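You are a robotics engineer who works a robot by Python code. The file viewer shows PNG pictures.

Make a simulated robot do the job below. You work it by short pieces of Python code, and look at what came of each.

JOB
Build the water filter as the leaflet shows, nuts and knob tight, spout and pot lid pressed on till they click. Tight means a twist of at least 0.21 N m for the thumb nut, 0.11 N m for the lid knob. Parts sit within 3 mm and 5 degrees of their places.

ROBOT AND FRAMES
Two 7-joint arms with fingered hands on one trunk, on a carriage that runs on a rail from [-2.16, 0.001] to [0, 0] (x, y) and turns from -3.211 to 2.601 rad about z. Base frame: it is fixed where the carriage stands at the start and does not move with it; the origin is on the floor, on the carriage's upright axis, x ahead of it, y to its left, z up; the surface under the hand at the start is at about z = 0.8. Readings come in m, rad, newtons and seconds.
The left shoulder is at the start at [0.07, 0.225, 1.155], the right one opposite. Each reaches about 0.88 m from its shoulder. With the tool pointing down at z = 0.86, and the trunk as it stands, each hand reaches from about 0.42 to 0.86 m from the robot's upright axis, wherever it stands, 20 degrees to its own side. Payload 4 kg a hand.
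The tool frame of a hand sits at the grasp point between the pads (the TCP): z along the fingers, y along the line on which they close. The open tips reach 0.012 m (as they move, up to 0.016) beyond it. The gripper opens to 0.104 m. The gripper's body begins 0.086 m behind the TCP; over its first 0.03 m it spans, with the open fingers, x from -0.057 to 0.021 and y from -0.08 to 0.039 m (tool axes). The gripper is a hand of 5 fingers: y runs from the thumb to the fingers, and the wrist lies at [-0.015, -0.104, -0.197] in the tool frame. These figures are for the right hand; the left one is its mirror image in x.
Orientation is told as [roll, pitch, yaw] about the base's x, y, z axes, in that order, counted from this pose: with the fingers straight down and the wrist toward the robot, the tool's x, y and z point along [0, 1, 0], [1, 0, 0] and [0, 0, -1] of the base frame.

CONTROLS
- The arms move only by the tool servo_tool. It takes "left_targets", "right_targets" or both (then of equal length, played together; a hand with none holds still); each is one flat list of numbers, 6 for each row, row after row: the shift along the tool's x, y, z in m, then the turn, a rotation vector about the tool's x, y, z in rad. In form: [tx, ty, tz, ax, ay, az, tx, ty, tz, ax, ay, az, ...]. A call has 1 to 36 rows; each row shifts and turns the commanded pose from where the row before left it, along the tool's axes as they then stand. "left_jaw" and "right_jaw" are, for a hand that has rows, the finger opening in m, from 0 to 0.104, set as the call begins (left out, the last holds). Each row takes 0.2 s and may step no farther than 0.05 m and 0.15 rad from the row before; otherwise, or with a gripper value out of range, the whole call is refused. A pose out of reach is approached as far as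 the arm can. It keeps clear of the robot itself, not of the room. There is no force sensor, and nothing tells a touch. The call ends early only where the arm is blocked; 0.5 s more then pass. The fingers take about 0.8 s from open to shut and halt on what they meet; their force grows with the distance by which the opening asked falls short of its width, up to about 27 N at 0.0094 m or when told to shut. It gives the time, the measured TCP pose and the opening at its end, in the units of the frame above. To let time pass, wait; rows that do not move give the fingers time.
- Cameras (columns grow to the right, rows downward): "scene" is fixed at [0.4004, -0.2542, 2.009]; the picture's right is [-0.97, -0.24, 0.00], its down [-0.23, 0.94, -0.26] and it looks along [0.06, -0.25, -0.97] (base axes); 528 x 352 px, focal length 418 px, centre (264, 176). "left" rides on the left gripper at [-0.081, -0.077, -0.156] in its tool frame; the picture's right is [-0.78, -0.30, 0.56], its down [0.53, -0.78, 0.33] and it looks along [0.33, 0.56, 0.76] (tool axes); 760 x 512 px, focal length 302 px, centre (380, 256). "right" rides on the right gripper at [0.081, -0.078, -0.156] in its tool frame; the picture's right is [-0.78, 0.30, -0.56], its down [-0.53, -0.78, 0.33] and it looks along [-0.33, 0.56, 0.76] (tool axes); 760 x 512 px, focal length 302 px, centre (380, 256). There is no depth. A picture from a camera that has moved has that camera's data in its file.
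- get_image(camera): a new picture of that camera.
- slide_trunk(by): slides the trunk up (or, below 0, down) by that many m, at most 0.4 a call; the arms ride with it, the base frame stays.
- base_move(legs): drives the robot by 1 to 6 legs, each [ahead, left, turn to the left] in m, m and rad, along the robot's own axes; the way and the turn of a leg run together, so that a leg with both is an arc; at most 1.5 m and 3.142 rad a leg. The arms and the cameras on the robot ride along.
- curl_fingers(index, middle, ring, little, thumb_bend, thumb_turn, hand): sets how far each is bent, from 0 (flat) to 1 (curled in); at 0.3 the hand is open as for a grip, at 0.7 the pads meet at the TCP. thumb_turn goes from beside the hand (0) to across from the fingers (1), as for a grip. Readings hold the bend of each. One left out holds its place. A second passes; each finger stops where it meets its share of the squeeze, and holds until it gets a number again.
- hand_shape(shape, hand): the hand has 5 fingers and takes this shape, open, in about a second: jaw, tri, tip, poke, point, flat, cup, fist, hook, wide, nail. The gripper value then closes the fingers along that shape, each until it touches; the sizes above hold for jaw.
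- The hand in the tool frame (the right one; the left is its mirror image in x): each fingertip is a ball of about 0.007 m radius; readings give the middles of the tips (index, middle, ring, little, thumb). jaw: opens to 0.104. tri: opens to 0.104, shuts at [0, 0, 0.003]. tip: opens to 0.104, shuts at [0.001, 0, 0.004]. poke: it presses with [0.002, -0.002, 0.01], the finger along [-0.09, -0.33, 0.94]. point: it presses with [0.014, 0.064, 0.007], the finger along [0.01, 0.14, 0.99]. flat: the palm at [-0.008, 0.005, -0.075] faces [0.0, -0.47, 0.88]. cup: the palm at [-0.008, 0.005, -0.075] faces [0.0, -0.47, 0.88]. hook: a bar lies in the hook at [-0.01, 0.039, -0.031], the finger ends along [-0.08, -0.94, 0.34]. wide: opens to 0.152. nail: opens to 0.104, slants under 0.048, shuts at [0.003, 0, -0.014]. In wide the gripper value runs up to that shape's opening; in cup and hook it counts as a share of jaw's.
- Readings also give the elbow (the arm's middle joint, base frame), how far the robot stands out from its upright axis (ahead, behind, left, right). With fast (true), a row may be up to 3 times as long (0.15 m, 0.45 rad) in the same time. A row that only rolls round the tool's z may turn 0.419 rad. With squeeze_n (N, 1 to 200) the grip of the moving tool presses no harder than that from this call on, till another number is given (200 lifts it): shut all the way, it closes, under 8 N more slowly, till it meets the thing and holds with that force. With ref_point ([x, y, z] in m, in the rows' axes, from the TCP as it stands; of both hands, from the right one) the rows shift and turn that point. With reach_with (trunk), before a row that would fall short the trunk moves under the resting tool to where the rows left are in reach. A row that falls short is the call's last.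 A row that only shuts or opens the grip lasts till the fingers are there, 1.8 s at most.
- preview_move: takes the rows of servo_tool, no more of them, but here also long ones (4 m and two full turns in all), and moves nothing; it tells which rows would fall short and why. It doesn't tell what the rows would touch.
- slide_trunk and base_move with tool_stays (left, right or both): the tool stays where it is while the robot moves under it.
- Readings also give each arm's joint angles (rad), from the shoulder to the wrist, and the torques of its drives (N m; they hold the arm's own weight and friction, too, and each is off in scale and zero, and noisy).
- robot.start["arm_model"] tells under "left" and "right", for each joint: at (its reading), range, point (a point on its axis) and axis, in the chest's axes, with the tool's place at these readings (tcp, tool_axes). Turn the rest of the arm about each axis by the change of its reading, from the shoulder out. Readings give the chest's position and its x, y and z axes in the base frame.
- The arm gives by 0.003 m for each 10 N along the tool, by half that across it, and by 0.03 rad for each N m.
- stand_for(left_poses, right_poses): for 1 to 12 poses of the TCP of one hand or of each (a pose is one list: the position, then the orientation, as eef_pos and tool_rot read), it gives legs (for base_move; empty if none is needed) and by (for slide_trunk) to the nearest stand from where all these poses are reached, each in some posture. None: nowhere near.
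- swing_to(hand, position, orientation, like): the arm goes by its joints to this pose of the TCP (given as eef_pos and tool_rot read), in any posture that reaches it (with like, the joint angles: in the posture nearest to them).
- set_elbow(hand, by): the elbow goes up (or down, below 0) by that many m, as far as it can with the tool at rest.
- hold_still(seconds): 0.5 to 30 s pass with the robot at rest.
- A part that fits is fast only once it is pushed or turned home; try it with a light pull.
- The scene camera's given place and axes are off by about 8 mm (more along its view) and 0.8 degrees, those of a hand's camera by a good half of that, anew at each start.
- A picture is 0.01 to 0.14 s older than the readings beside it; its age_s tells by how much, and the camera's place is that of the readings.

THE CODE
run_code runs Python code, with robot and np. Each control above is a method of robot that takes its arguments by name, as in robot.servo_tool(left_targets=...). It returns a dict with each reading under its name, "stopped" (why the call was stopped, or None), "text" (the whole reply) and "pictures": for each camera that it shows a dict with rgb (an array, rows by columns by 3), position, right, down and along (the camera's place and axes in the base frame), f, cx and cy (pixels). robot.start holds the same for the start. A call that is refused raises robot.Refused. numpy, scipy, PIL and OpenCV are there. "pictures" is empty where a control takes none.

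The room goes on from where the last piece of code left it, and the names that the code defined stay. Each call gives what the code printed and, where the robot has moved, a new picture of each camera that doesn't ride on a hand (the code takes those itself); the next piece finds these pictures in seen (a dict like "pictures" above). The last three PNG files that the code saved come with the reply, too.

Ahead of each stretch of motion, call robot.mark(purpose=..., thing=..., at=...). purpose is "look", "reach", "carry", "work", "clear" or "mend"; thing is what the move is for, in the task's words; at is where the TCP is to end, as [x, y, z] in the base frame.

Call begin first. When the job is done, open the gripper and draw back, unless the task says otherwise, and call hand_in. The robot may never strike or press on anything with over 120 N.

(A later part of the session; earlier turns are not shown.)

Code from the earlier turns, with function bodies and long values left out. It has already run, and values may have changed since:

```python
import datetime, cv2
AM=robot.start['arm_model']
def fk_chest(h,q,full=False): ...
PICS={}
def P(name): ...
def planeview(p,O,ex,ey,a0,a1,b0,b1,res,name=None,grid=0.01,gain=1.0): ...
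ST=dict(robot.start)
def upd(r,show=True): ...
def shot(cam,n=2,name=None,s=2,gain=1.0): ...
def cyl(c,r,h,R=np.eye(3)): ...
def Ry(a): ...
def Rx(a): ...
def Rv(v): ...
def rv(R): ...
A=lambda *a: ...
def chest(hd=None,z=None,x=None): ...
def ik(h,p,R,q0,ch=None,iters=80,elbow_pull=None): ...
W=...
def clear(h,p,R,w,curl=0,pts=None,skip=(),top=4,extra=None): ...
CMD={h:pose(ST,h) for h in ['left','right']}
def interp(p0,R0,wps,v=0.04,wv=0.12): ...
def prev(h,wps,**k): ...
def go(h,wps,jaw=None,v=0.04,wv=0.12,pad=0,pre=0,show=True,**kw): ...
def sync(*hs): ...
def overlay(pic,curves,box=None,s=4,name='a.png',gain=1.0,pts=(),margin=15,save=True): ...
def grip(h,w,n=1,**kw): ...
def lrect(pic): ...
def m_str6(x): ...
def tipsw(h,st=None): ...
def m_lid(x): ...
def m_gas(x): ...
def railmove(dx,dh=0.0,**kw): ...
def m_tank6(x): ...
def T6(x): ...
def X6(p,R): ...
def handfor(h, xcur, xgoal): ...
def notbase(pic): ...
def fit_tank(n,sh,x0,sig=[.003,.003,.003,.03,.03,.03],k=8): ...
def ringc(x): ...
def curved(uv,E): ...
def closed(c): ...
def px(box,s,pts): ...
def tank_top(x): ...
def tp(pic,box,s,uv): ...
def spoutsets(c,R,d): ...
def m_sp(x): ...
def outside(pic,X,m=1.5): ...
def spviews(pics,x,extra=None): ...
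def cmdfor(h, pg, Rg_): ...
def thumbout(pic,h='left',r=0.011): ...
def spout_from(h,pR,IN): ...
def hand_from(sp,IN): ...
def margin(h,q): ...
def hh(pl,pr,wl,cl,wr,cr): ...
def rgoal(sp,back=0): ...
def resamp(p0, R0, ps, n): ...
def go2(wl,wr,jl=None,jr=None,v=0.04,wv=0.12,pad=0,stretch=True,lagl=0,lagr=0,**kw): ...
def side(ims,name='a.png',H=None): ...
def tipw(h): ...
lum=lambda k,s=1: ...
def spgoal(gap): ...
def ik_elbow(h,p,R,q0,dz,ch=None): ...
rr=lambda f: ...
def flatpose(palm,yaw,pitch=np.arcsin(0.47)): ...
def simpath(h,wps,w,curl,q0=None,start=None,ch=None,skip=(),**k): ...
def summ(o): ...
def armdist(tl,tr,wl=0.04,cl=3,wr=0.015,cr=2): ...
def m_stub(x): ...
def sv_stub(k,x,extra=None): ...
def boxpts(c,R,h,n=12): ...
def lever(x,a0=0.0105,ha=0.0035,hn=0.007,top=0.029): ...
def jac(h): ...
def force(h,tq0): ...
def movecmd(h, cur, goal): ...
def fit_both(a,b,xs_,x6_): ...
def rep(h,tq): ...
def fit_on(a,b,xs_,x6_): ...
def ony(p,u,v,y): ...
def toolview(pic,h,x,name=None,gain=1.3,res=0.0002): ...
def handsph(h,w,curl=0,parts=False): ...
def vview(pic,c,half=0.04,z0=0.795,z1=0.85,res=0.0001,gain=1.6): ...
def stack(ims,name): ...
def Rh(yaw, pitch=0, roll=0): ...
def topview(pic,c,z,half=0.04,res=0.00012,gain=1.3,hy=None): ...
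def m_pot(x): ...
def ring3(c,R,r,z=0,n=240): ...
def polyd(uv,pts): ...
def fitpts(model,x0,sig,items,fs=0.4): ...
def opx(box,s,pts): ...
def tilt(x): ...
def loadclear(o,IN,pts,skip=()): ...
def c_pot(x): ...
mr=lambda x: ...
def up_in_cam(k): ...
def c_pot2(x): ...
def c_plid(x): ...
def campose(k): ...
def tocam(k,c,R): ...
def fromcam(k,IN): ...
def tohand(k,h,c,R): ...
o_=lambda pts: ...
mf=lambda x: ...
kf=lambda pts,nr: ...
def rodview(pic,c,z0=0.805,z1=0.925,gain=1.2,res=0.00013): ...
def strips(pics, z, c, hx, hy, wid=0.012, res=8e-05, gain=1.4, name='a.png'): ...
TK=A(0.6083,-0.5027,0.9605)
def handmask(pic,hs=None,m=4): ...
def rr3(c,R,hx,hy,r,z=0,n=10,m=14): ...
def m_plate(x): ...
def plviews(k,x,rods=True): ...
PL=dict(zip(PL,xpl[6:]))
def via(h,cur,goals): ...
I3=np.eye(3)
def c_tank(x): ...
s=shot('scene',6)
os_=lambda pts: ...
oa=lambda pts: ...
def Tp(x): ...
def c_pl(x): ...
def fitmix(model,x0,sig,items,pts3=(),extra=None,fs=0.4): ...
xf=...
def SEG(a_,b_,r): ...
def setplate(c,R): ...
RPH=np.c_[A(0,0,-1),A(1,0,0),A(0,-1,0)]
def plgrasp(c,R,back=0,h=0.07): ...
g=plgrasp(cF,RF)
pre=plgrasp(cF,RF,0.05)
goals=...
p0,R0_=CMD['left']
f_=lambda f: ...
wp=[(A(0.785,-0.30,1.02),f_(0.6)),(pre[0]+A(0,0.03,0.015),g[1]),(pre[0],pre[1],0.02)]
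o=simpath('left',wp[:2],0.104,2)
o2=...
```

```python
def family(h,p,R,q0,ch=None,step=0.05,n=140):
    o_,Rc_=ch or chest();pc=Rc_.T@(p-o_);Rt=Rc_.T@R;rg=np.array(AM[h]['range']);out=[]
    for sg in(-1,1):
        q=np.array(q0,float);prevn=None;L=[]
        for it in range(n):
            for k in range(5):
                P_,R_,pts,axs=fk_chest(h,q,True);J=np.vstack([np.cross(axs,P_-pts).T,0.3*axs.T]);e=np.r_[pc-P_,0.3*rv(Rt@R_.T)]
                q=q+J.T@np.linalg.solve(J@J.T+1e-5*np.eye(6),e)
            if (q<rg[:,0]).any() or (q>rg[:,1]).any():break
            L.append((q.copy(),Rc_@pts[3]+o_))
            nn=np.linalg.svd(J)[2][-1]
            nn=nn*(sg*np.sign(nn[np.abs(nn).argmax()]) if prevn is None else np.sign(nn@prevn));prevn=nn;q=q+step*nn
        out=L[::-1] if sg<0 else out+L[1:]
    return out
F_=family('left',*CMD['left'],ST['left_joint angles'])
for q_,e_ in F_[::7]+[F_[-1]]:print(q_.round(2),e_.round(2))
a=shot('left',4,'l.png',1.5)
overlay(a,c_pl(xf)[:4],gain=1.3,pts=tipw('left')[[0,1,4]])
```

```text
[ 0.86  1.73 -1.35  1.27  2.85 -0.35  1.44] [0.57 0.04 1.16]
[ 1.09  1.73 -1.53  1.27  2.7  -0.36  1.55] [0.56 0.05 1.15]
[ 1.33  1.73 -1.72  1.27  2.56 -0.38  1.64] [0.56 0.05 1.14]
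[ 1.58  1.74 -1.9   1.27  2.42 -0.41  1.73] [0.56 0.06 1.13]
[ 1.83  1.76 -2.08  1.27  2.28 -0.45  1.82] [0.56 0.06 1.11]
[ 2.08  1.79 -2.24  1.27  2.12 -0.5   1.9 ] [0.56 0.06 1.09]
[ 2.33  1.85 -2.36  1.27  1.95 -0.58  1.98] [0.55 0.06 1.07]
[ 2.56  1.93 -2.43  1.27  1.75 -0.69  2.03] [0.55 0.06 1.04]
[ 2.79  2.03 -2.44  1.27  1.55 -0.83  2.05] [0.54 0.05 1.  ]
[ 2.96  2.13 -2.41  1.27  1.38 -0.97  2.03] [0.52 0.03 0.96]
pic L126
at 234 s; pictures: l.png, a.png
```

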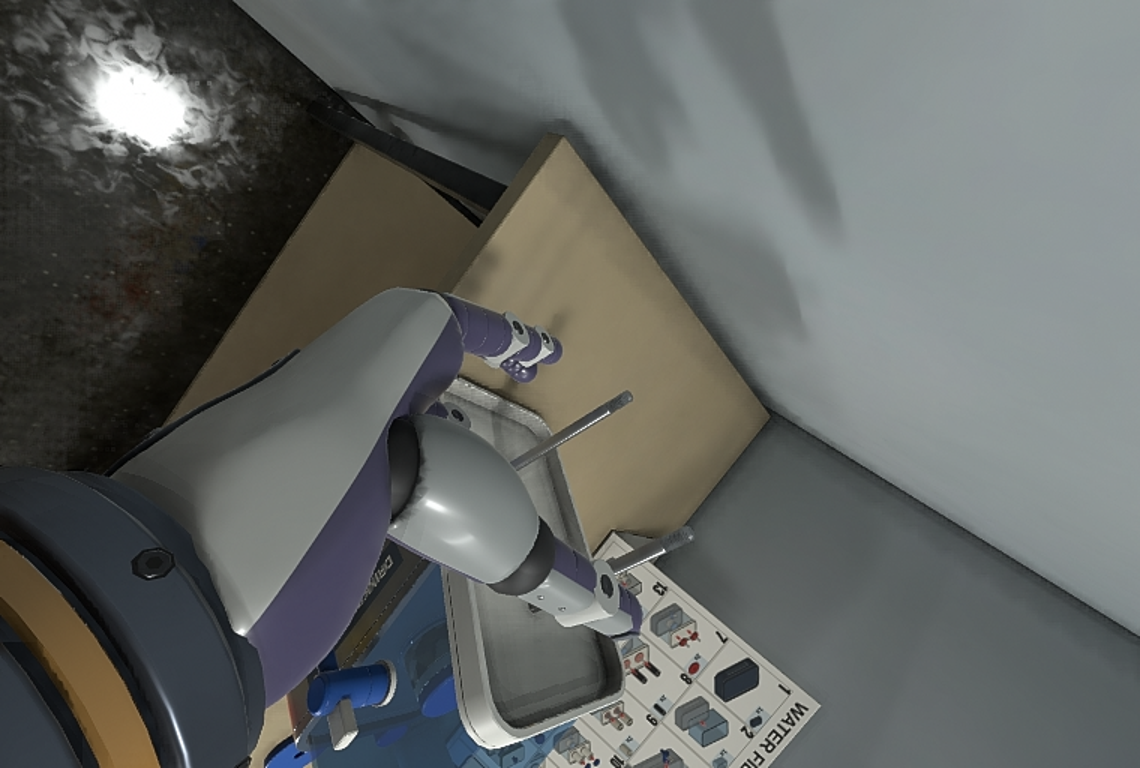

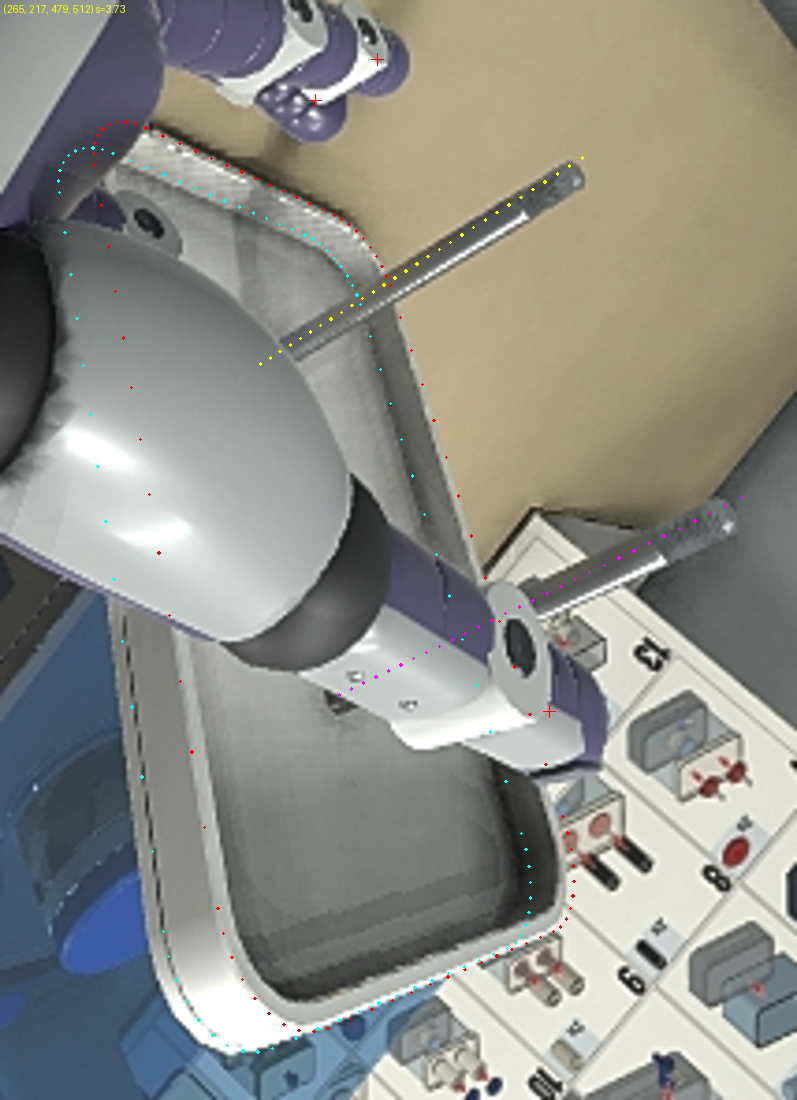

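```python
ob=lambda pts:opx((265,217),3.73,pts);LF=a
xf=fitmix(c_pl,xf,[.005]*3+[.05]*3,
 [(a,0,ob([(160,132),(250,172),(345,220),(382,275),(420,390),(470,550),(560,830),(567,890),(545,935),(450,980),(330,1028),(280,1022),(235,965),(205,820),(175,640)])),(a,2,ob([(545,603),(600,577),(660,549),(720,520)])),(a,3,ob([(310,343),(400,287),(500,222),(570,176)])),(s,2,os_([(400,467),(500,500),(570,522)])),(s,3,os_([(400,513),(480,540),(560,567)])),('L125',2,oa([(240,285),(265,340)])),('L125',3,oa([(420,410),(465,510)])),('L125',0,oa([(450,542),(520,508),(600,466),(660,448)]))],
 [(a,2,-1,ob([(733,514)])[0]),(a,3,-1,ob([(580,171)])[0])])
cF,RF=Tp(xf);print(cF,RF);setplate(cF,RF);g=plgrasp(cF,RF)
goals=[(cF+A(0.004,0,0.012),RF),(cF+A(0.022,-0.005,0.06),Ry(0.9)),(A(0.79,-0.47,1.02),Ry(0.35)),(A(0.75,-0.485,1.03),I3),(A(0.62,-0.5027,1.02),I3),(A(TK[0],TK[1],0.9775),I3)]
for zz in(1.04,1.0,0.97):
    q1=min(F_,key=lambda t:abs(t[1][2]-zz))[0]
    o1=simpath('left',[g],0.104,2,q0=q1,v=0.02);summ(o1)
    o2=simpath('left',[plgrasp(*q) for q in goals],0.094,2,q0=o1[-1][2],start=g,skip=('plate','rod1','rod2'));summ(o2);print('  min|q6|',min(abs(t[2][5]) for t in o1+o2))
for q_,e_ in family('left',*plgrasp(*goals[-1]),o2[-1][2])[::8]:print(q_.round(2),e_.round(2))
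```

```text
fit [ 0.7566 -0.4466  0.8984  0.0122 -0.1543 -0.0031] sd [0.0002 0.0004 0.0003 0.0049 0.0026 0.0044] rms 2.49
[ 0.7566 -0.4466  0.8984] [[ 0.4124  0.0021  0.911 ]
 [ 0.0104  0.9999 -0.0071]
 [-0.9109  0.0124  0.4124]]
n 5 min clear (3, 'index', 'rod2') maxerr 0.0002 max dq 0.32 q4max 1.24 end q [ 1.61  1.5  -2.01  1.09  2.57 -0.36  1.68] el [ 0.57 -0.02  1.13] min el z 1.055
n 18 min clear (35, 'little', 'tank') maxerr 0.0384 max dq 0.43 q4max 1.97 end q [ 1.25  1.54 -1.56  1.96 -0.33 -0.96  2.98] el [ 0.57 -0.01  1.12] min el z 1.101
  min|q6| 0.25586070726388116
n 5 min clear (3, 'index', 'rod2') maxerr 0.0002 max dq 0.55 q4max 1.24 end q [ 1.61  1.5  -2.01  1.09  2.57 -0.36  1.68] el [ 0.57 -0.02  1.13] min el z 1.016
n 18 min clear (35, 'little', 'tank') maxerr 0.0384 max dq 0.43 q4max 1.97 end q [ 1.25  1.54 -1.56  1.96 -0.33 -0.96  2.98] el [ 0.57 -0.01  1.12] min el z 1.101
  min|q6| 0.2558505009395815
n 5 min clear (3, 'index', 'rod2') maxerr 0.0002 max dq 0.68 q4max 1.24 end q [ 1.61  1.5  -2.01  1.09  2.57 -0.36  1.68] el [ 0.57 -0.02  1.13] min el z 0.991
n 18 min clear (35, 'little', 'tank') maxerr 0.0384 max dq 0.43 q4max 1.97 end q [ 1.25  1.54 -1.56  1.96 -0.33 -0.96  2.98] el [ 0.57 -0.01  1.12] min el z 1.101
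  min|q6| 0.25583418316721623
at 234 s; pictures: none, as the robot has not moved
```

```python
def quick(h,wps,q,start,ch,**k):
    Q=[];E=0
    for p,R in interp(*start,wps,**k):
        q,ep,er,pts=ik(h,p,R,q,ch,iters=12);Q.append(q);E=max(E,ep+0.3*er)
    return np.array(Q),E
def plgrasp(c,R,back=0,h=0.07,tl=0.0):
    Rp=Rx(tl)@RPH;return c+R@(A(0,0,h)+Rp@A(0,0,0.005-back)),R@Rp
print(plgrasp(A(0,0,0),I3,tl=0.3)[1][:,2])
hd0=ST['robot x, y, heading'][2];z0=ST['chest position'][2]
for tl in(0,0.35):
  for hd in(-1.75,-1.6,-1.416,-1.2,-1.0):
    for z in(1.133,1.25):
        q=np.array(ST['left_joint angles'])
        for f in np.linspace(0.1,1,8):q=ik('left',*CMD['left'],q,chest(hd0+(hd-hd0)*f,z0+(z-z0)*f),iters=12)[0]
        Q,E=quick('left',[plgrasp(cF,RF,tl=tl)]+[plgrasp(*t,tl=tl) for t in goals],q,CMD['left'],chest(hd,z))
        print(tl,hd,z,'err',round(E,4),'min|q6|',np.abs(Q[:,5]).min().round(2),'dq',np.abs(np.diff(Q,axis=0)).max().round(2),'end',Q[-1].round(2))
```

```text
[ 0.     -0.9553 -0.2955]
0 -1.75 1.133 err 0.0002 min|q6| 0.13 dq 0.42 end [ 2.5   2.45 -2.18  2.08 -0.04 -0.66  2.51]
0 -1.75 1.25 err 0.0709 min|q6| 0.12 dq 0.35 end [ 2.61  2.55 -2.37  1.9  -0.44 -0.42  2.7 ]
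0 -1.6 1.133 err 0.0002 min|q6| 0.22 dq 0.29 end [ 2.7   2.29 -2.48  2.05 -0.13 -0.73  2.6 ]
0 -1.6 1.25 err 0.0554 min|q6| 0.26 dq 0.3 end [ 2.81  2.55 -2.55  1.87 -0.43 -0.46  2.62]
0 -1.416 1.133 err 0.1757 min|q6| 0.26 dq 0.35 end [ 1.8   1.55 -2.12  1.97 -0.33 -0.96  2.98]
0 -1.416 1.25 err 0.4206 min|q6| 0.02 dq 1.09 end [ 0.79  1.39 -1.37  1.8   2.52  1.05  0.61]
0 -1.2 1.133 err 0.0003 min|q6| 0.15 dq 0.44 end [ 0.44  0.8  -0.29  1.83 -0.21 -0.78  2.57]
0 -1.2 1.25 err 0.0002 min|q6| 0.05 dq 0.53 end [ 1.41  1.04 -2.02  1.66  2.62  1.07  0.68]
0 -1.0 1.133 err 0.0646 min|q6| 0.05 dq 0.48 end [ 1.56  0.84 -1.86  1.66  2.84  0.93  0.37]
0 -1.0 1.25 err 0.0046 min|q6| 0.08 dq 0.44 end [ 1.39  0.74 -1.97  1.49  2.64  0.99  0.65]
0.35 -1.75 1.133 err 0.0 min|q6| 0.48 dq 0.29 end [ 1.9   2.17 -1.84  2.11  0.3  -0.88  2.55]
0.35 -1.75 1.25 err 0.0849 min|q6| 0.52 dq 0.37 end [ 2.44  2.44 -2.3   2.    0.05 -0.76  2.3 ]
0.35 -1.6 1.133 err 0.0007 min|q6| 0.59 dq 0.32 end [ 1.95  1.91 -1.96  2.07  0.25 -0.93  2.67]
0.35 -1.6 1.25 err 0.2083 min|q6| 0.44 dq 0.33 end [ 2.6   2.22 -2.55  1.97 -0.03 -0.82  2.48]
0.35 -1.416 1.133 err 0.0003 min|q6| 0.54 dq 0.27 end [ 1.82  1.56 -1.92  1.99  0.23 -0.96  2.85]
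0.35 -1.416 1.25 err 0.2628 min|q6| 0.29 dq 1.24 end [ 0.21  1.39 -0.54  1.89 -0.12 -0.91  2.98]
0.35 -1.2 1.133 err 0.0002 min|q6| 0.47 dq 0.36 end [ 1.51  1.19 -1.6   1.85  0.24 -0.97  2.82]
0.35 -1.2 1.25 err 0.0261 min|q6| 0.36 dq 0.47 end [ 0.66  1.02 -0.82  1.75 -0.08 -0.89  2.7 ]
0.35 -1.0 1.133 err 0.0318 min|q6| 0.36 dq 0.44 end [ 1.42  0.86 -1.47  1.68  0.25 -0.95  2.72]
0.35 -1.0 1.25 err 0.0565 min|q6| 0.29 dq 0.59 end [ 0.89  0.74 -1.02  1.58 -0.06 -0.85  2.6 ]
at 234 s; pictures: none, as the robot has not moved
```

```python
for tl in(0.35,0.45,0.55):
    gg=lambda c,R,b=0:plgrasp(c,R,b,0.06,tl)
    o1=simpath('left',[gg(cF,RF,0.04),gg(cF,RF)],0.104,2,v=0.02);summ(o1)
    o2=simpath('left',[gg(*q) for q in goals],0.094,2,q0=o1[-1][2],start=gg(cF,RF),skip=('plate','rod1','rod2'));summ(o2);print('  min|q6|',min(abs(t[2][5]) for t in o1+o2),clear('left',*gg(cF,RF),0.094,2,None,('rod1','rod2')))
    prev('left',[gg(cF,RF,0.04),gg(cF,RF)]+[gg(*q) for q in goals])
for q_,e_ in family('left',*gg(*goals[-1]),o2[-1][2])[::8]:print(q_.round(2),e_.round(2))
```

```text
n 6 min clear (3, 'index', 'rod2') maxerr 0.0001 max dq 0.17 q4max 1.16 end q [ 1.5   1.37 -1.89  0.72  2.68 -0.86  1.35] el [ 0.57 -0.07  1.12] min el z 1.113
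n 18 min clear (38, 'cam', 'wallx') maxerr 0.0001 max dq 0.28 q4max 1.99 end q [ 1.73  1.55 -1.87  1.99  0.2  -0.95  2.89] el [ 0.57 -0.01  1.13] min el z 1.121
  min|q6| 0.5477790260652126 [(21, 'little', 'plate'), (35, 'ring', 'plate'), (41, 'middle', 'plate'), (42, 'cam', 'wallx')]
every row is in reach
left fingertips at the last pose, as now bent (base frame): [[0.667, -0.513, 1.042], [0.668, -0.508, 1.026], [0.602, -0.448, 1.031], [0.601, -0.437, 1.023], [0.549, -0.51, 1.035]]
n 6 min clear (3, 'index', 'rod2') maxerr 0.0002 max dq 0.29 q4max 1.13 end q [ 1.39  1.28 -1.71  0.52  2.61 -1.05  1.27] el [ 0.57 -0.1   1.11] min el z 1.109
n 18 min clear (28, 'cam', 'wallx') maxerr 0.0 max dq 0.24 q4max 1.98 end q [ 1.66  1.54 -1.74  1.98  0.35 -0.99  2.71] el [ 0.57 -0.01  1.13] min el z 1.11
  min|q6| 0.590407132422714 [(25, 'little', 'plate'), (32, 'cam', 'wallx'), (38, 'ring', 'plate'), (40, 'middle', 'plate')]
every row is in reach
left fingertips at the last pose, as now bent (base frame): [[0.668, -0.514, 1.041], [0.669, -0.507, 1.026], [0.603, -0.447, 1.037], [0.602, -0.436, 1.03], [0.55, -0.51, 1.034]]
n 7 min clear (2, 'index', 'rod2') maxerr 0.0158 max dq 0.83 q4max 1.14 end q [ 1.28  1.09 -1.05  0.15  2.04 -1.32  1.17] el [ 0.55 -0.15  1.09] min el z 1.093
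n 18 min clear (20, 'cam', 'wallx') maxerr 0.0044 max dq 0.2 q4max 1.96 end q [ 1.24  1.52 -1.25  1.96  0.47 -1.06  2.54] el [ 0.57 -0.02  1.13] min el z 1.101
  min|q6| 0.5913142333812427 [(24, 'cam', 'wallx'), (29, 'little', 'plate'), (40, 'middle', 'plate'), (42, 'ring', 'plate')]
left hand would fall short: row 5 (row 5: joint 5 at its end (1 is at the shoulder); short by 0.004 m and 0.052 rad; another posture of the arm reaches the last pose; with reach_with the robot looks for a place from which the rows are in reach)
left fingertips at the last pose, as now bent (base frame): [[0.668, -0.514, 1.04], [0.669, -0.506, 1.025], [0.602, -0.448, 1.043], [0.601, -0.436, 1.037], [0.55, -0.509, 1.034]]
[ 2.48  1.48 -2.56  1.96  0.48 -1.02  2.63] [ 0.57 -0.02  1.16]
[ 2.21  1.5  -2.26  1.96  0.48 -1.03  2.6 ] [ 0.57 -0.02  1.15]
[ 1.94  1.51 -1.97  1.96  0.48 -1.04  2.58] [ 0.57 -0.02  1.14]
[ 1.66  1.52 -1.69  1.96  0.48 -1.05  2.56] [ 0.57 -0.02  1.13]
[ 1.38  1.52 -1.4   1.96  0.48 -1.06  2.54] [ 0.57 -0.02  1.13]
[ 1.1   1.51 -1.11  1.96  0.47 -1.07  2.53] [ 0.57 -0.02  1.12]
[ 0.83  1.5  -0.82  1.96  0.47 -1.08  2.5 ] [ 0.57 -0.02  1.12]
[ 0.56  1.47 -0.53  1.96  0.47 -1.09  2.47] [ 0.57 -0.02  1.11]
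[ 0.33  1.39 -0.23  1.96  0.45 -1.13  2.37] [ 0.57 -0.02  1.08]
[ 0.24  1.19 -0.    1.96  0.4  -1.22  2.17] [ 0.55 -0.03  1.02]
[ 0.28  0.95  0.14  1.96  0.32 -1.31  1.92] [ 0.52 -0.06  0.95]
[ 0.35  0.71  0.27  1.96  0.22 -1.38  1.66] [ 0.47 -0.1   0.9 ]
[ 0.45  0.48  0.39  1.96  0.1  -1.42  1.4 ] [ 0.42 -0.15  0.87]
[ 0.56  0.27  0.53  1.96 -0.02 -1.43  1.14] [ 0.36 -0.2   0.87]
[ 0.7   0.07  0.68  1.96 -0.14 -1.41  0.89] [ 0.31 -0.26  0.88]
[ 0.86 -0.1   0.86  1.96 -0.24 -1.36  0.64] [ 0.26 -0.3   0.92]
[ 1.05 -0.23  1.05  1.96 -0.33 -1.3   0.41] [ 0.22 -0.34  0.98]
[ 1.26 -0.32  1.27  1.96 -0.41 -1.21  0.18] [ 0.2  -0.36  1.04]
[ 1.48 -0.36  1.5   1.96 -0.45 -1.12 -0.04] [ 0.19 -0.37  1.1 ]
[ 1.69 -0.35  1.73  1.96 -0.48 -1.02 -0.26] [ 0.19 -0.37  1.17]
[ 1.9  -0.29  1.94  1.96 -0.48 -0.92 -0.5 ] [ 0.2  -0.36  1.23]
[ 2.09 -0.2   2.14  1.96 -0.45 -0.82 -0.75] [ 0.23 -0.34  1.29]
at 234 s; pictures: scene
```

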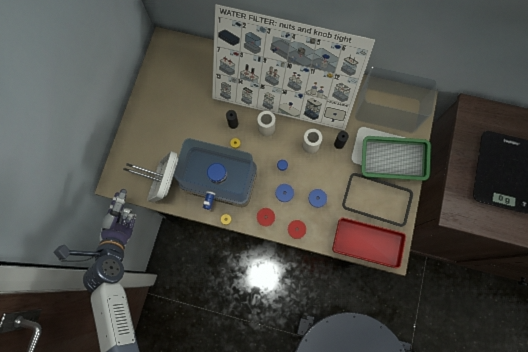

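```python
side([planeview(P(k),A(0.959,0,0),A(0,-1,0),A(0,0,-1),0.05,0.40,-1.05,-0.55,0.0008,grid=0.05) for k in['L125','L109','L119',s]],'a.png')
for k in['L125','L109','L119',s]:print(P(k)['position'])
```

```text
[ 0.5067 -0.5524  1.2362]
[ 0.7538 -0.4995  1.004 ]
[ 0.735  -0.6067  1.1002]
[ 0.395  -0.2548  2.0089]
at 234 s; pictures: a.png
```

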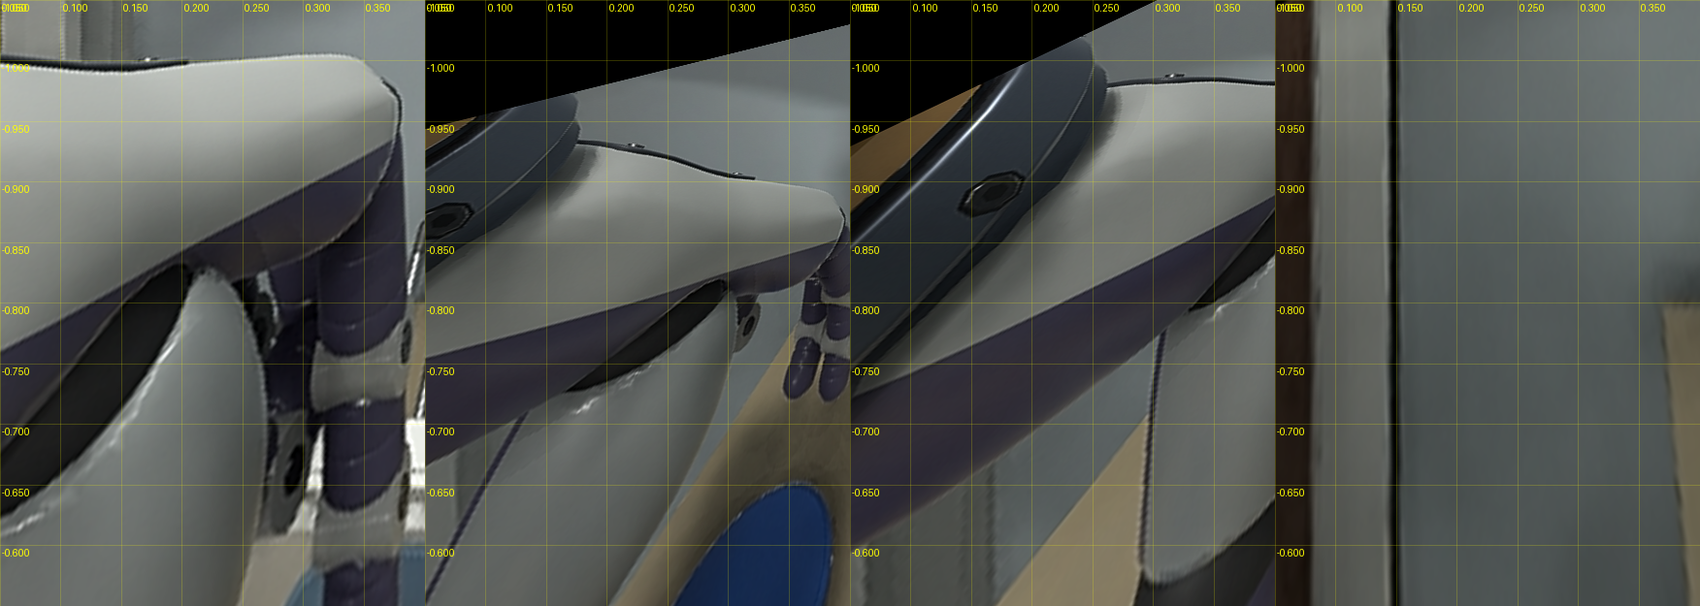

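```python
gg=lambda c,R,b=0:plgrasp(c,R,b,0.06,0.38)
pre=gg(cF,RF,0.032);gc=cmdfor('left',*pre)
go('left',[(gc[0],gc[1],0.02,0.1)])
a=shot('left',4)
def c_pl2(x):
    M=c_pl(x);c,R=Tp(x);return M[:1]+[cyl(c+R@A(sg*0.0432,0,0.04),0.00385,0.104,R) for sg in(-1,1)]
overlay(a,c_pl(xf)[:4],gain=1.3,pts=tipw('left')[[0,1,4]],box=(260,190,520,512),s=3.4)
print((tipw('left')[[0,1,4]]-cF)@RF)
```

```text
left t 235.6 pos [ 0.8211 -0.4232  0.9268] err mm [ 1.8 -0.1  0. ] rot err [-0.001  0.002  0.004] w 0.1039 
  q [1.719, 1.358, -2.258, 0.66, 2.883, -0.934, 1.225] el [0.5711, -0.0719, 1.1341] chest z 1.1333 
  tq [9.05, -3.37, 4.14, -3.16, 0.63, 0.17, -0.11]
pic L127
[[ 0.0588  0.0187  0.077 ]
 [ 0.0608  0.0237  0.0608]
 [-0.059   0.0221  0.0687]]
at 236 s; pictures: scene, a.png
```

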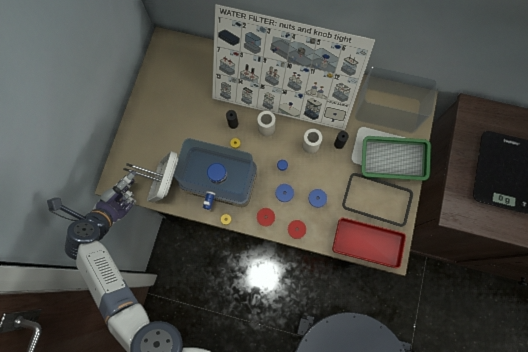

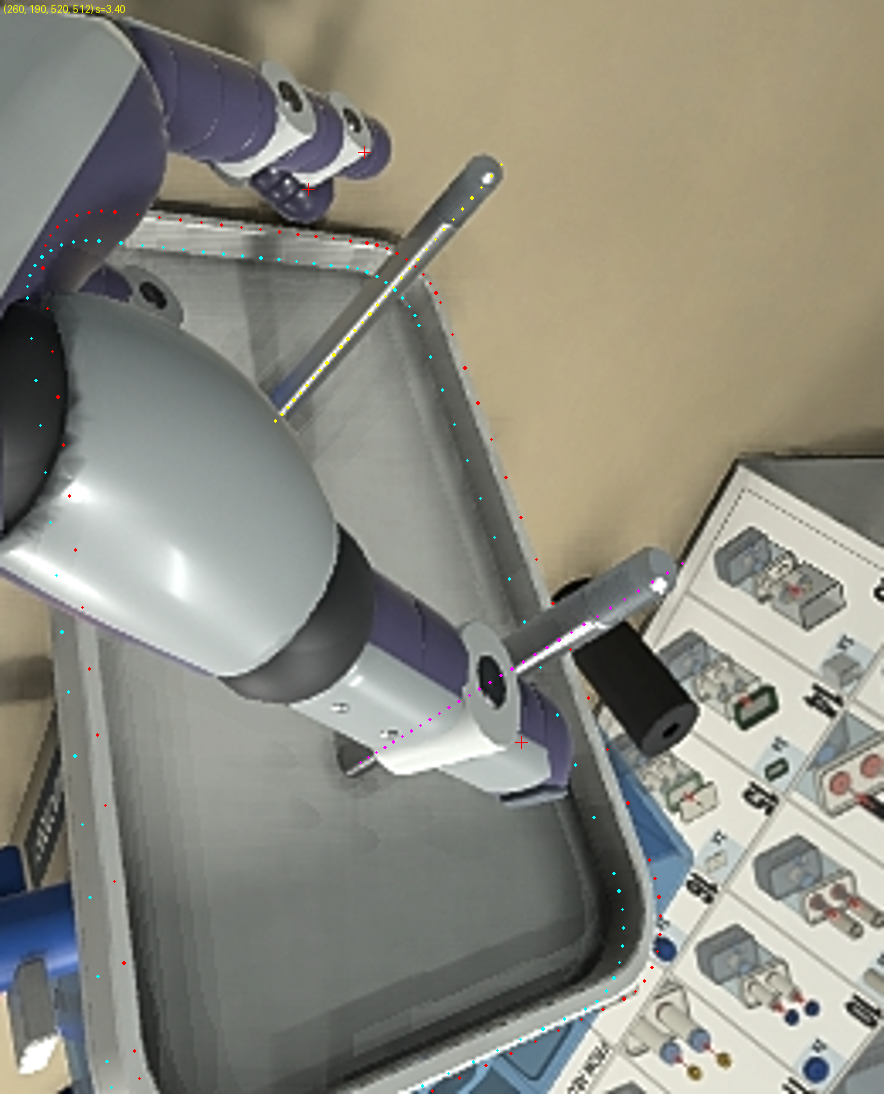

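```python
g=gg(cF,RF,-0.001);gc=cmdfor('left',*g)
go('left',[(gc[0],gc[1],0.01)])
a0=shot('left',3)
print((tipw('left')[[0,1,4]]-cF)@RF)
overlay(a0,c_pl(xf)[:4],gain=1.3,pts=tipw('left')[[0,1,4]],box=(240,190,520,512),s=3.4)
```

```text
left t 236.7 pos [ 0.81  -0.452  0.922] err mm [ 2.6  0.5 -0.2] rot err [-0.     0.003  0.007] w 0.1041 
  q [1.607, 1.316, -2.105, 0.656, 2.819, -0.897, 1.278] el [0.5738, -0.0826, 1.1274] chest z 1.1339 
  tq [10.05, -2.14, 4.42, -2.61, 0.79, 0.12, -0.03]
pic L128
[[ 0.0594 -0.0105  0.0651]
 [ 0.0603 -0.0053  0.049 ]
 [-0.0595 -0.0068  0.0568]]
at 237 s; pictures: scene, a.png
```

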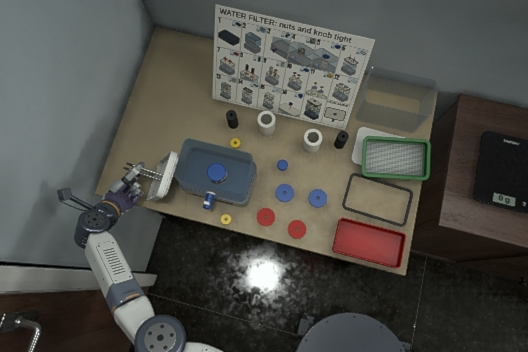

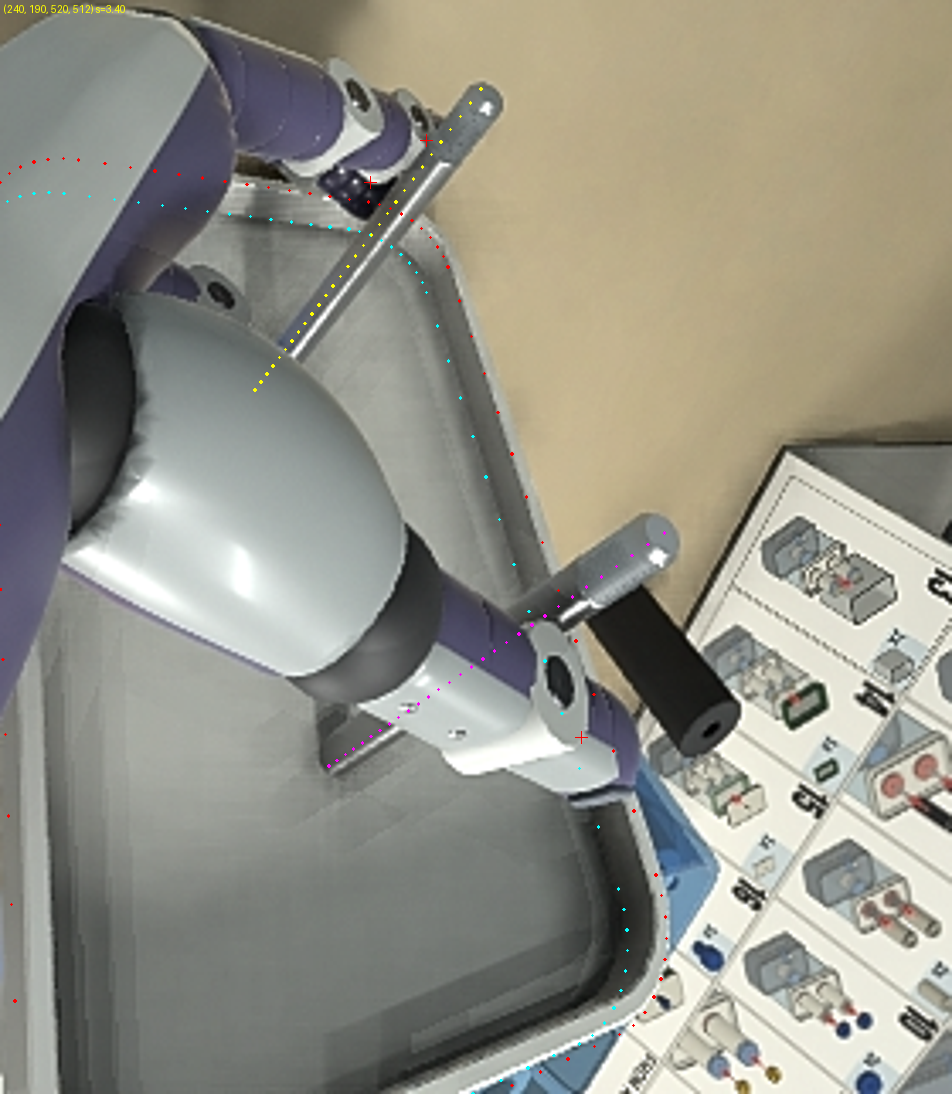

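```python
pc,Rc=CMD['left']
go('left',[(pc+A(0,-0.003,0),Rc,0.003)],show=False)
grip('left',0.0,squeeze_n=18)
a=shot('left',3)
print((tipw('left')[[0,1,4]]-cF)@RF)
overlay(a,c_pl(xf)[:4],gain=1.3,pts=tipw('left')[[0,1,4]],box=(240,190,520,512),s=3.4)
```

```text
left t 238.3 pos [ 0.8093 -0.4549  0.9216] err mm [ 1.9  0.6 -0.6] rot err [-0.001  0.004  0.007] w 0.0962 
  q [1.548, 1.312, -2.009, 0.646, 2.77, -0.902, 1.293] el [0.5701, -0.088, 1.1223] chest z 1.1353 
  tq [10.62, -0.28, 4.66, -2.03, 0.87, 0.06, -0.03]
  tips [[-0.0087, 0.0553, 0.0036], [0.0087, 0.0537, 0.0046], [0.0249, -0.0068, -0.0563], [0.0361, -0.0083, -0.064], [0.0002, -0.0521, 0.0036]] [0.33, 0.34, 0.96, 0.98, 0.33, 0.98]
pic L129
[[ 0.0559 -0.0143  0.0643]
 [ 0.0542 -0.0089  0.0477]
 [-0.0515 -0.0113  0.0563]]
at 238 s; pictures: scene, a.png
```

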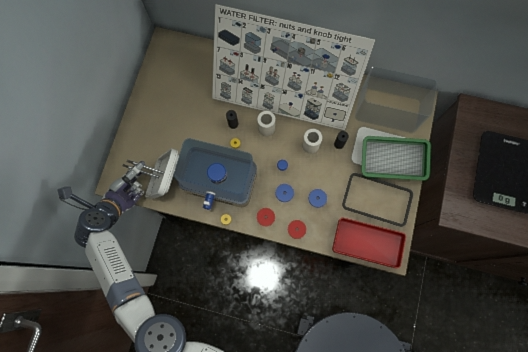

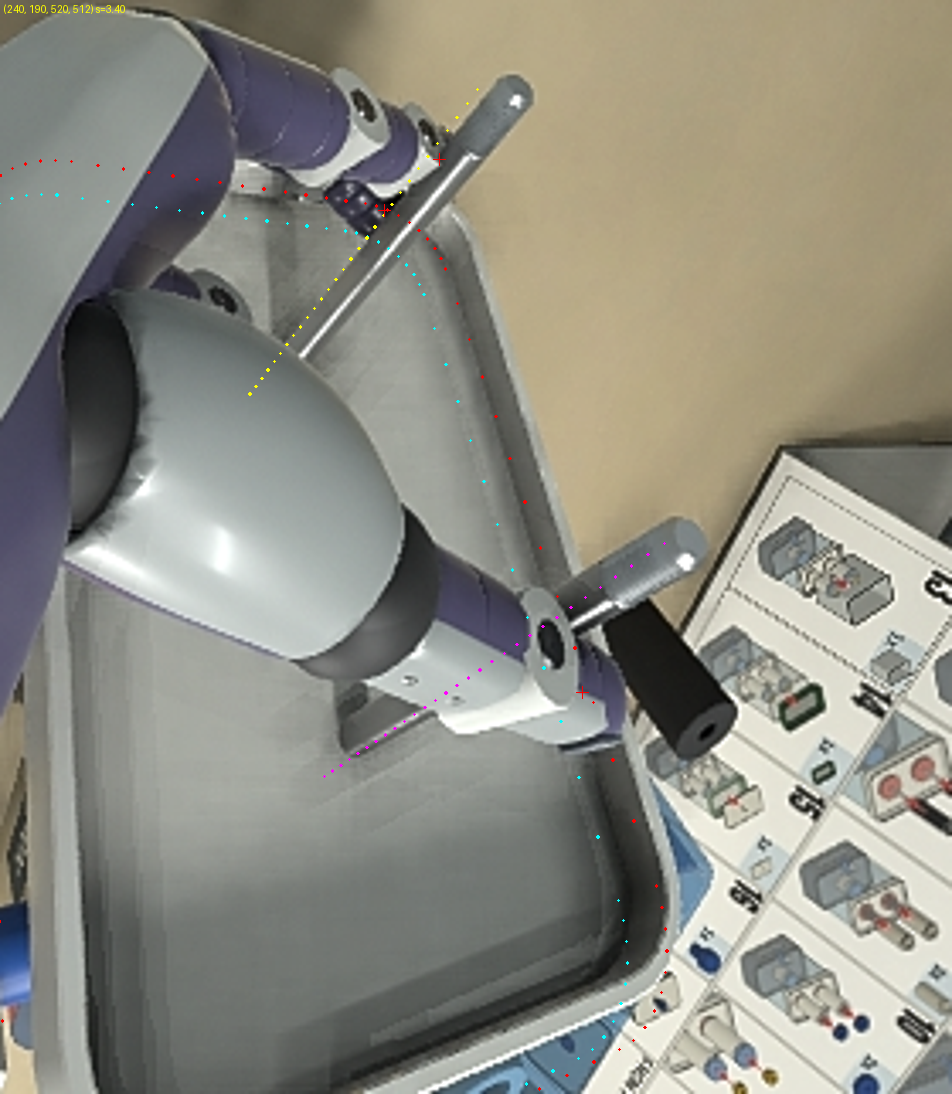

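```python
def plfit(k,c,R,sig=(.004,.06),iters=(8,5,3,2,2),ret=True):
    def model(x):return m_plate(X6safe(x,R))
    x=np.r_[c,0,0,0]
    def mdl(x):
        c_,R_=np.array(x[:3]),Rv(x[3:6])@R;d=PL
        return [rr3(c_,R_,d['hx'],d['hy'],d['r']),rr3(c_,R_,d['hx']-0.003,d['hy']-0.003,d['r']-0.003)]+[cyl(c_+R_@A(sg*0.0432,0,0.0405),0.00385,0.105,R_) for sg in(-1,1)]+[rr3(c_,R_,d['hx'],d['hy'],d['r'],-0.013)]
    return mdl,x
ob=lambda pts:opx((240,190),3.4,pts)
def c_pl3(x):
    c,R=Tp(x);rod=lambda sg:c+np.c_[np.full(30,sg*0.0432),np.zeros(30),np.linspace(-0.012,0.0935,30)]@R.T
    return [rr3(c,R,0.1004,0.0626,0.0213),rr3(c,R,0.0972,0.0594,0.018),rod(-1),rod(1)]
xg=fitmix(c_pl3,xf,[.005]*3+[.08]*3,
 [(a,0,ob([(250,162),(465,212),(500,315),(545,450),(580,560),(650,800),(676,930),(660,985),(600,1025),(480,1075),(52,800),(62,950),(70,1070)])),(a,1,ob([(490,325),(530,450),(640,810),(663,920),(640,972),(500,1035),(400,1075),(78,800),(90,950),(100,1070)])),(a,2,ob([(380,715),(580,600),(640,566),(680,545)])),(a,3,ob([(310,335),(400,228),(470,145),(510,97)]))],
 [(a,2,-1,ob([(688,541)])[0]),(a,3,-1,ob([(515,92)])[0]),(a,2,0,ob([(352,733)])[0])])
cG,RG=Tp(xg);print(cG-cF,rv(RG@RF.T));print((tipw('left')[[0,1,4]]-cG)@RG);M=c_pl(xg);print(M[4][:,2].min(),W['tank'](M[5]).min())
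overlay(a,c_pl3(xg),gain=1.3,pts=tipw('left')[[0,1,4]],box=(240,190,520,512),s=3.4)
```

```text
fit [ 0.7591 -0.4563  0.8932  0.005  -0.1997  0.0068] sd [0.0002 0.0002 0.0002 0.0028 0.0023 0.0026] rms 2.76
[ 0.0025 -0.0097 -0.0052] [-0.008  -0.0455  0.009 ]
[[ 0.0531 -0.0052  0.0617]
 [ 0.0507  0.0005  0.0453]
 [-0.0546 -0.0024  0.0586]]
0.7958746474160145 -0.0010590691659521896
at 238 s; pictures: a.png
```

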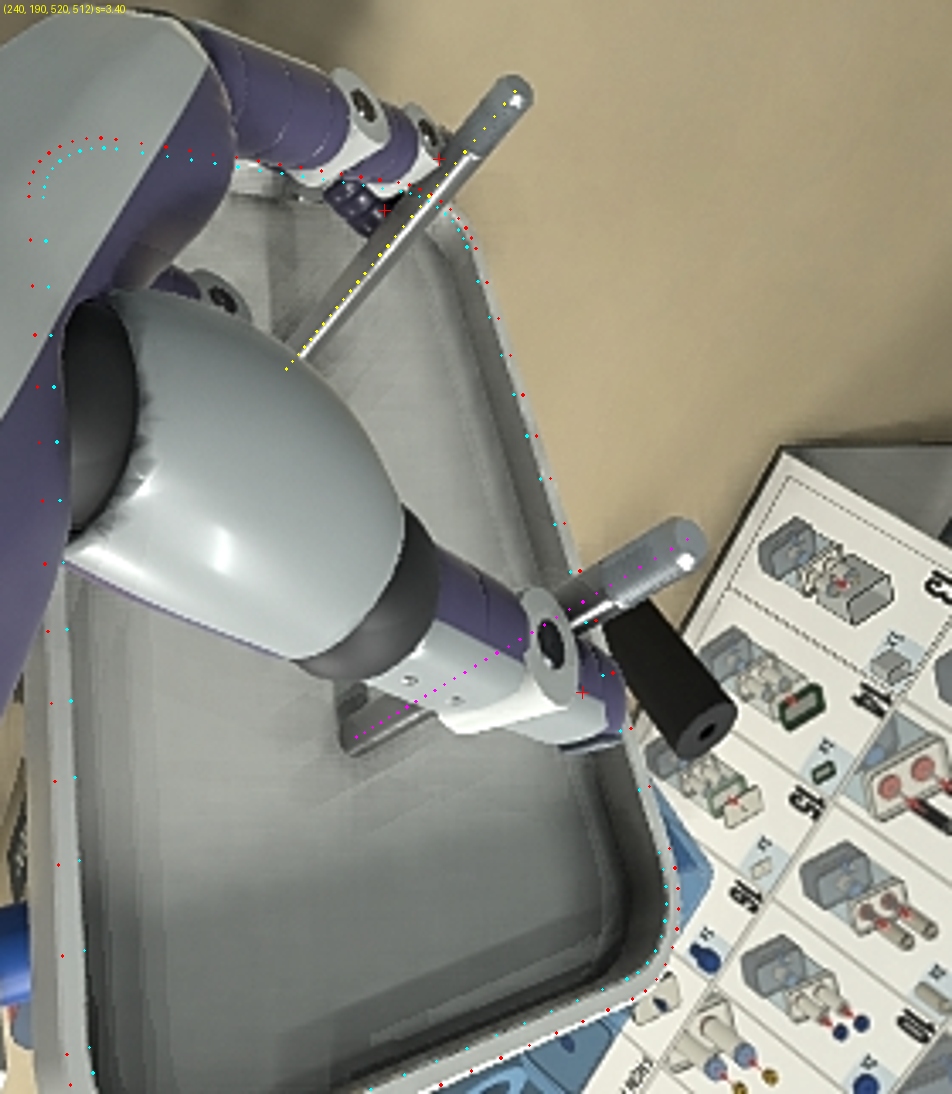

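```python
s2=shot('scene',8)
side([overlay(s,c_pl(xf)[:1],box=(115,135,195,215),s=10,save=False,gain=1.2),overlay(s2,c_pl(xf)[:1],box=(115,135,195,215),s=10,save=False,gain=1.2)],'a.png')
xg=fitmix(c_pl3,xf,[.005]*3+[.08]*3,
 [(a,0,ob([(250,162),(465,212),(500,315),(545,450),(580,560),(650,800),(676,930),(660,985),(600,1025),(480,1075),(52,800),(62,950),(70,1070)])),(a,1,ob([(490,325),(530,450),(640,810),(663,920),(640,972),(500,1035),(400,1075),(78,800),(90,950),(100,1070)])),(a,2,ob([(380,715),(580,600),(640,566),(680,545)])),(a,3,ob([(310,335),(400,228),(470,145),(510,97)]))],
 [(a,2,-1,ob([(688,541)])[0]),(a,3,-1,ob([(515,92)])[0]),(a,2,0,ob([(352,733)])[0])],extra=lambda z,M:np.full(20,(c_pl(z)[4][:,2].min()-0.7995)/0.001))
cG,RG=Tp(xg);print(cG-cF,rv(RG@RF.T));print((tipw('left')[[0,1,4]]-cG)@RG)
overlay(a,[],box=(320,205,450,425),s=5,gain=1.5,name='b.png',pts=tipw('left')[[0,1,4]])
```

```text
pic S130
fit [ 0.7603 -0.4557  0.894   0.0009 -0.2048  0.0088] sd [0.0004 0.0003 0.0002 0.0034 0.0023 0.003 ] rms 2.96
[ 0.0038 -0.0091 -0.0044] [-0.0122 -0.0505  0.0107]
[[ 0.0535 -0.0058  0.0599]
 [ 0.051  -0.0001  0.0435]
 [-0.0542 -0.0034  0.0573]]
at 238 s; pictures: a.png, b.png
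```

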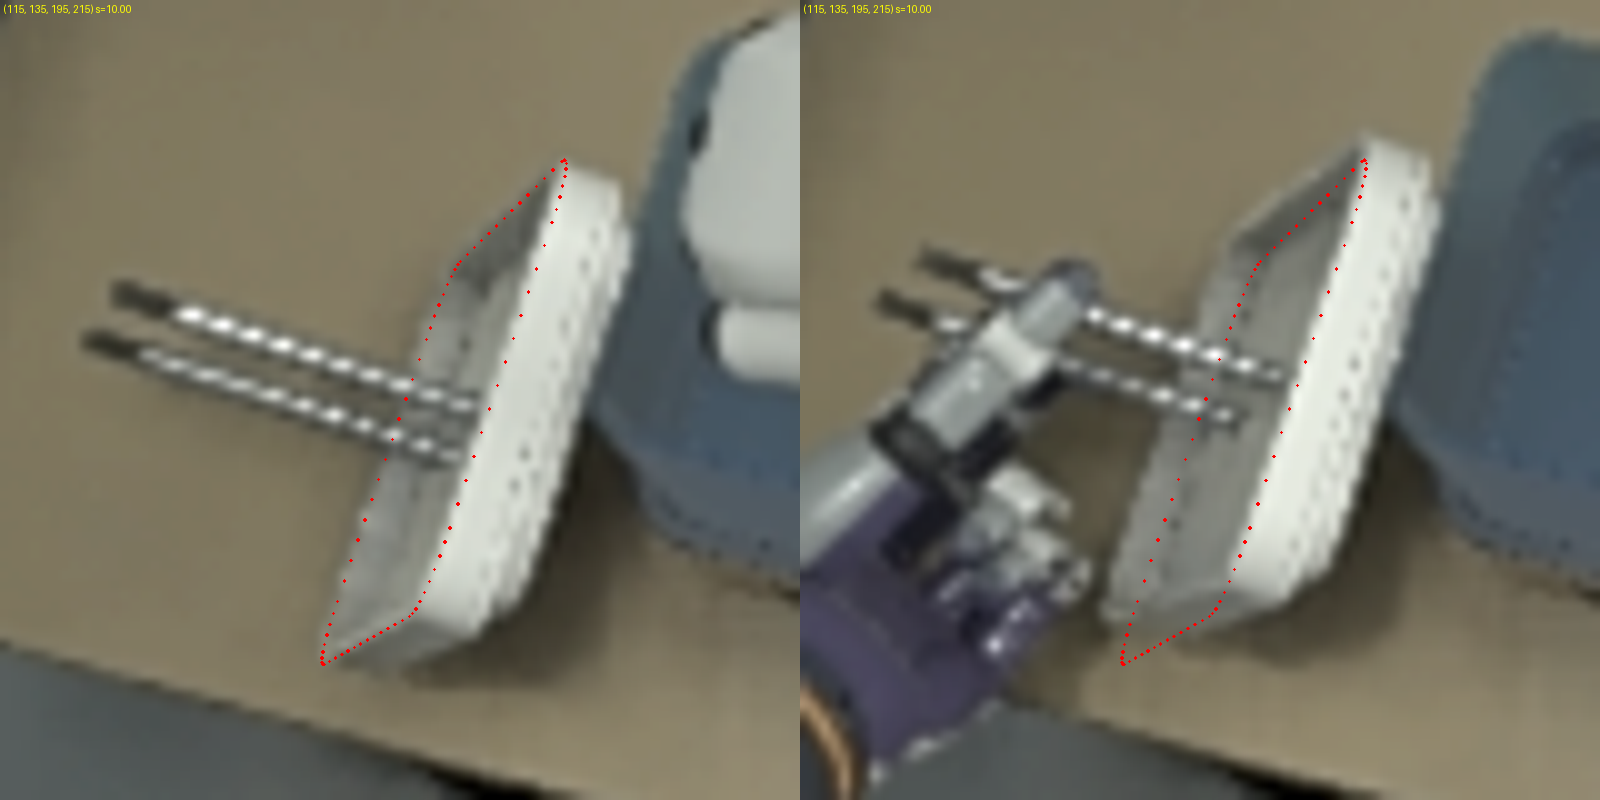

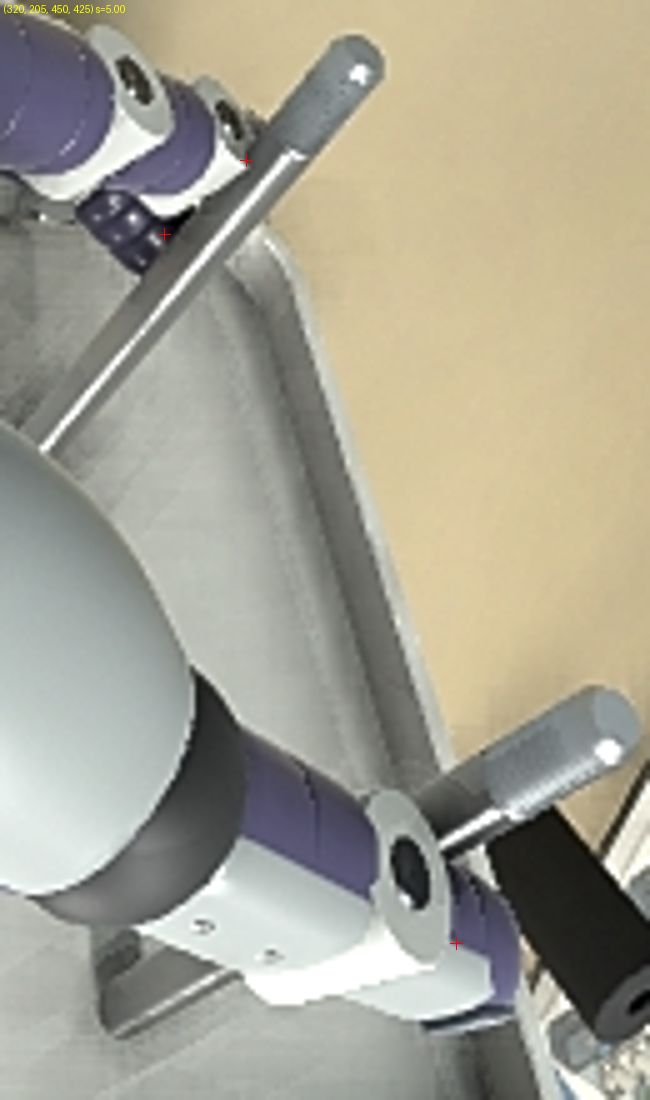

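```python
pc,Rc=CMD['left'];A2=a
go('left',[(pc+A(0.004,0,0.011),Rc,0.004)],show=False);rep('left',ST['left_joint torques'])
b1=shot('left',2);f1=ST['left_fingertips']
upd(robot.hold_still(seconds=2.0),False)
b2=shot('left',2)
def flow(k1,k2,box):
    g_=lambda k:cv2.GaussianBlur(PICS[k]['rgb'].astype(np.float32).mean(2),(0,0),0.7)
    t=g_(k1)[box[1]:box[3],box[0]:box[2]];im=g_(k2)[box[1]-12:box[3]+12,box[0]-12:box[2]+12]
    r=cv2.matchTemplate(cv2.resize(im,None,fx=6,fy=6,interpolation=cv2.INTER_CUBIC),cv2.resize(t,None,fx=6,fy=6,interpolation=cv2.INTER_CUBIC),cv2.TM_CCOEFF_NORMED);_,mx,_,loc=cv2.minMaxLoc(r)
    return (np.array(loc)/6-12).round(2),round(mx,2)
for box in[(378,208,400,238),(420,338,452,368),(332,390,352,416)]:print(flow(A2,b1,box),flow(b1,b2,box))
print(f1,ST['left_fingertips'],ST['left_gripper_width'])
side([overlay(k,[],box=(240,190,520,512),s=2.8,gain=1.3,save=False) for k in(b1,b2)],'a.png')
```

```text
pos [ 0.8137 -0.4547  0.9338] err [2.3 0.8 0.6] rot [ 0.001 -0.005  0.003] F [-0. -0. -0.] w 0.0948
pic L131
pic L132
(array([1.67, 0.67]), 0.98) (array([-0.33, -0.33]), 0.99)
(array([-1.33,  1.5 ]), 0.61) (array([ 1.67, -2.33]), 0.91)
(array([-2.83,  1.  ]), 0.86) (array([1.17, 0.17]), 0.94)
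[[-0.0089, 0.0544, 0.0037], [0.0081, 0.0531, 0.004], [0.0249, -0.0063, -0.0638], [0.0368, -0.0055, -0.0684], [0.001, -0.0513, 0.0043]] [[-0.0087, 0.0543, 0.004], [0.0088, 0.0536, 0.0046], [0.0261, -0.004, -0.0649], [0.0366, -0.0053, -0.0712], [0.0002, -0.051, 0.0032]] 0.0947
at 241 s; pictures: scene, a.png
```

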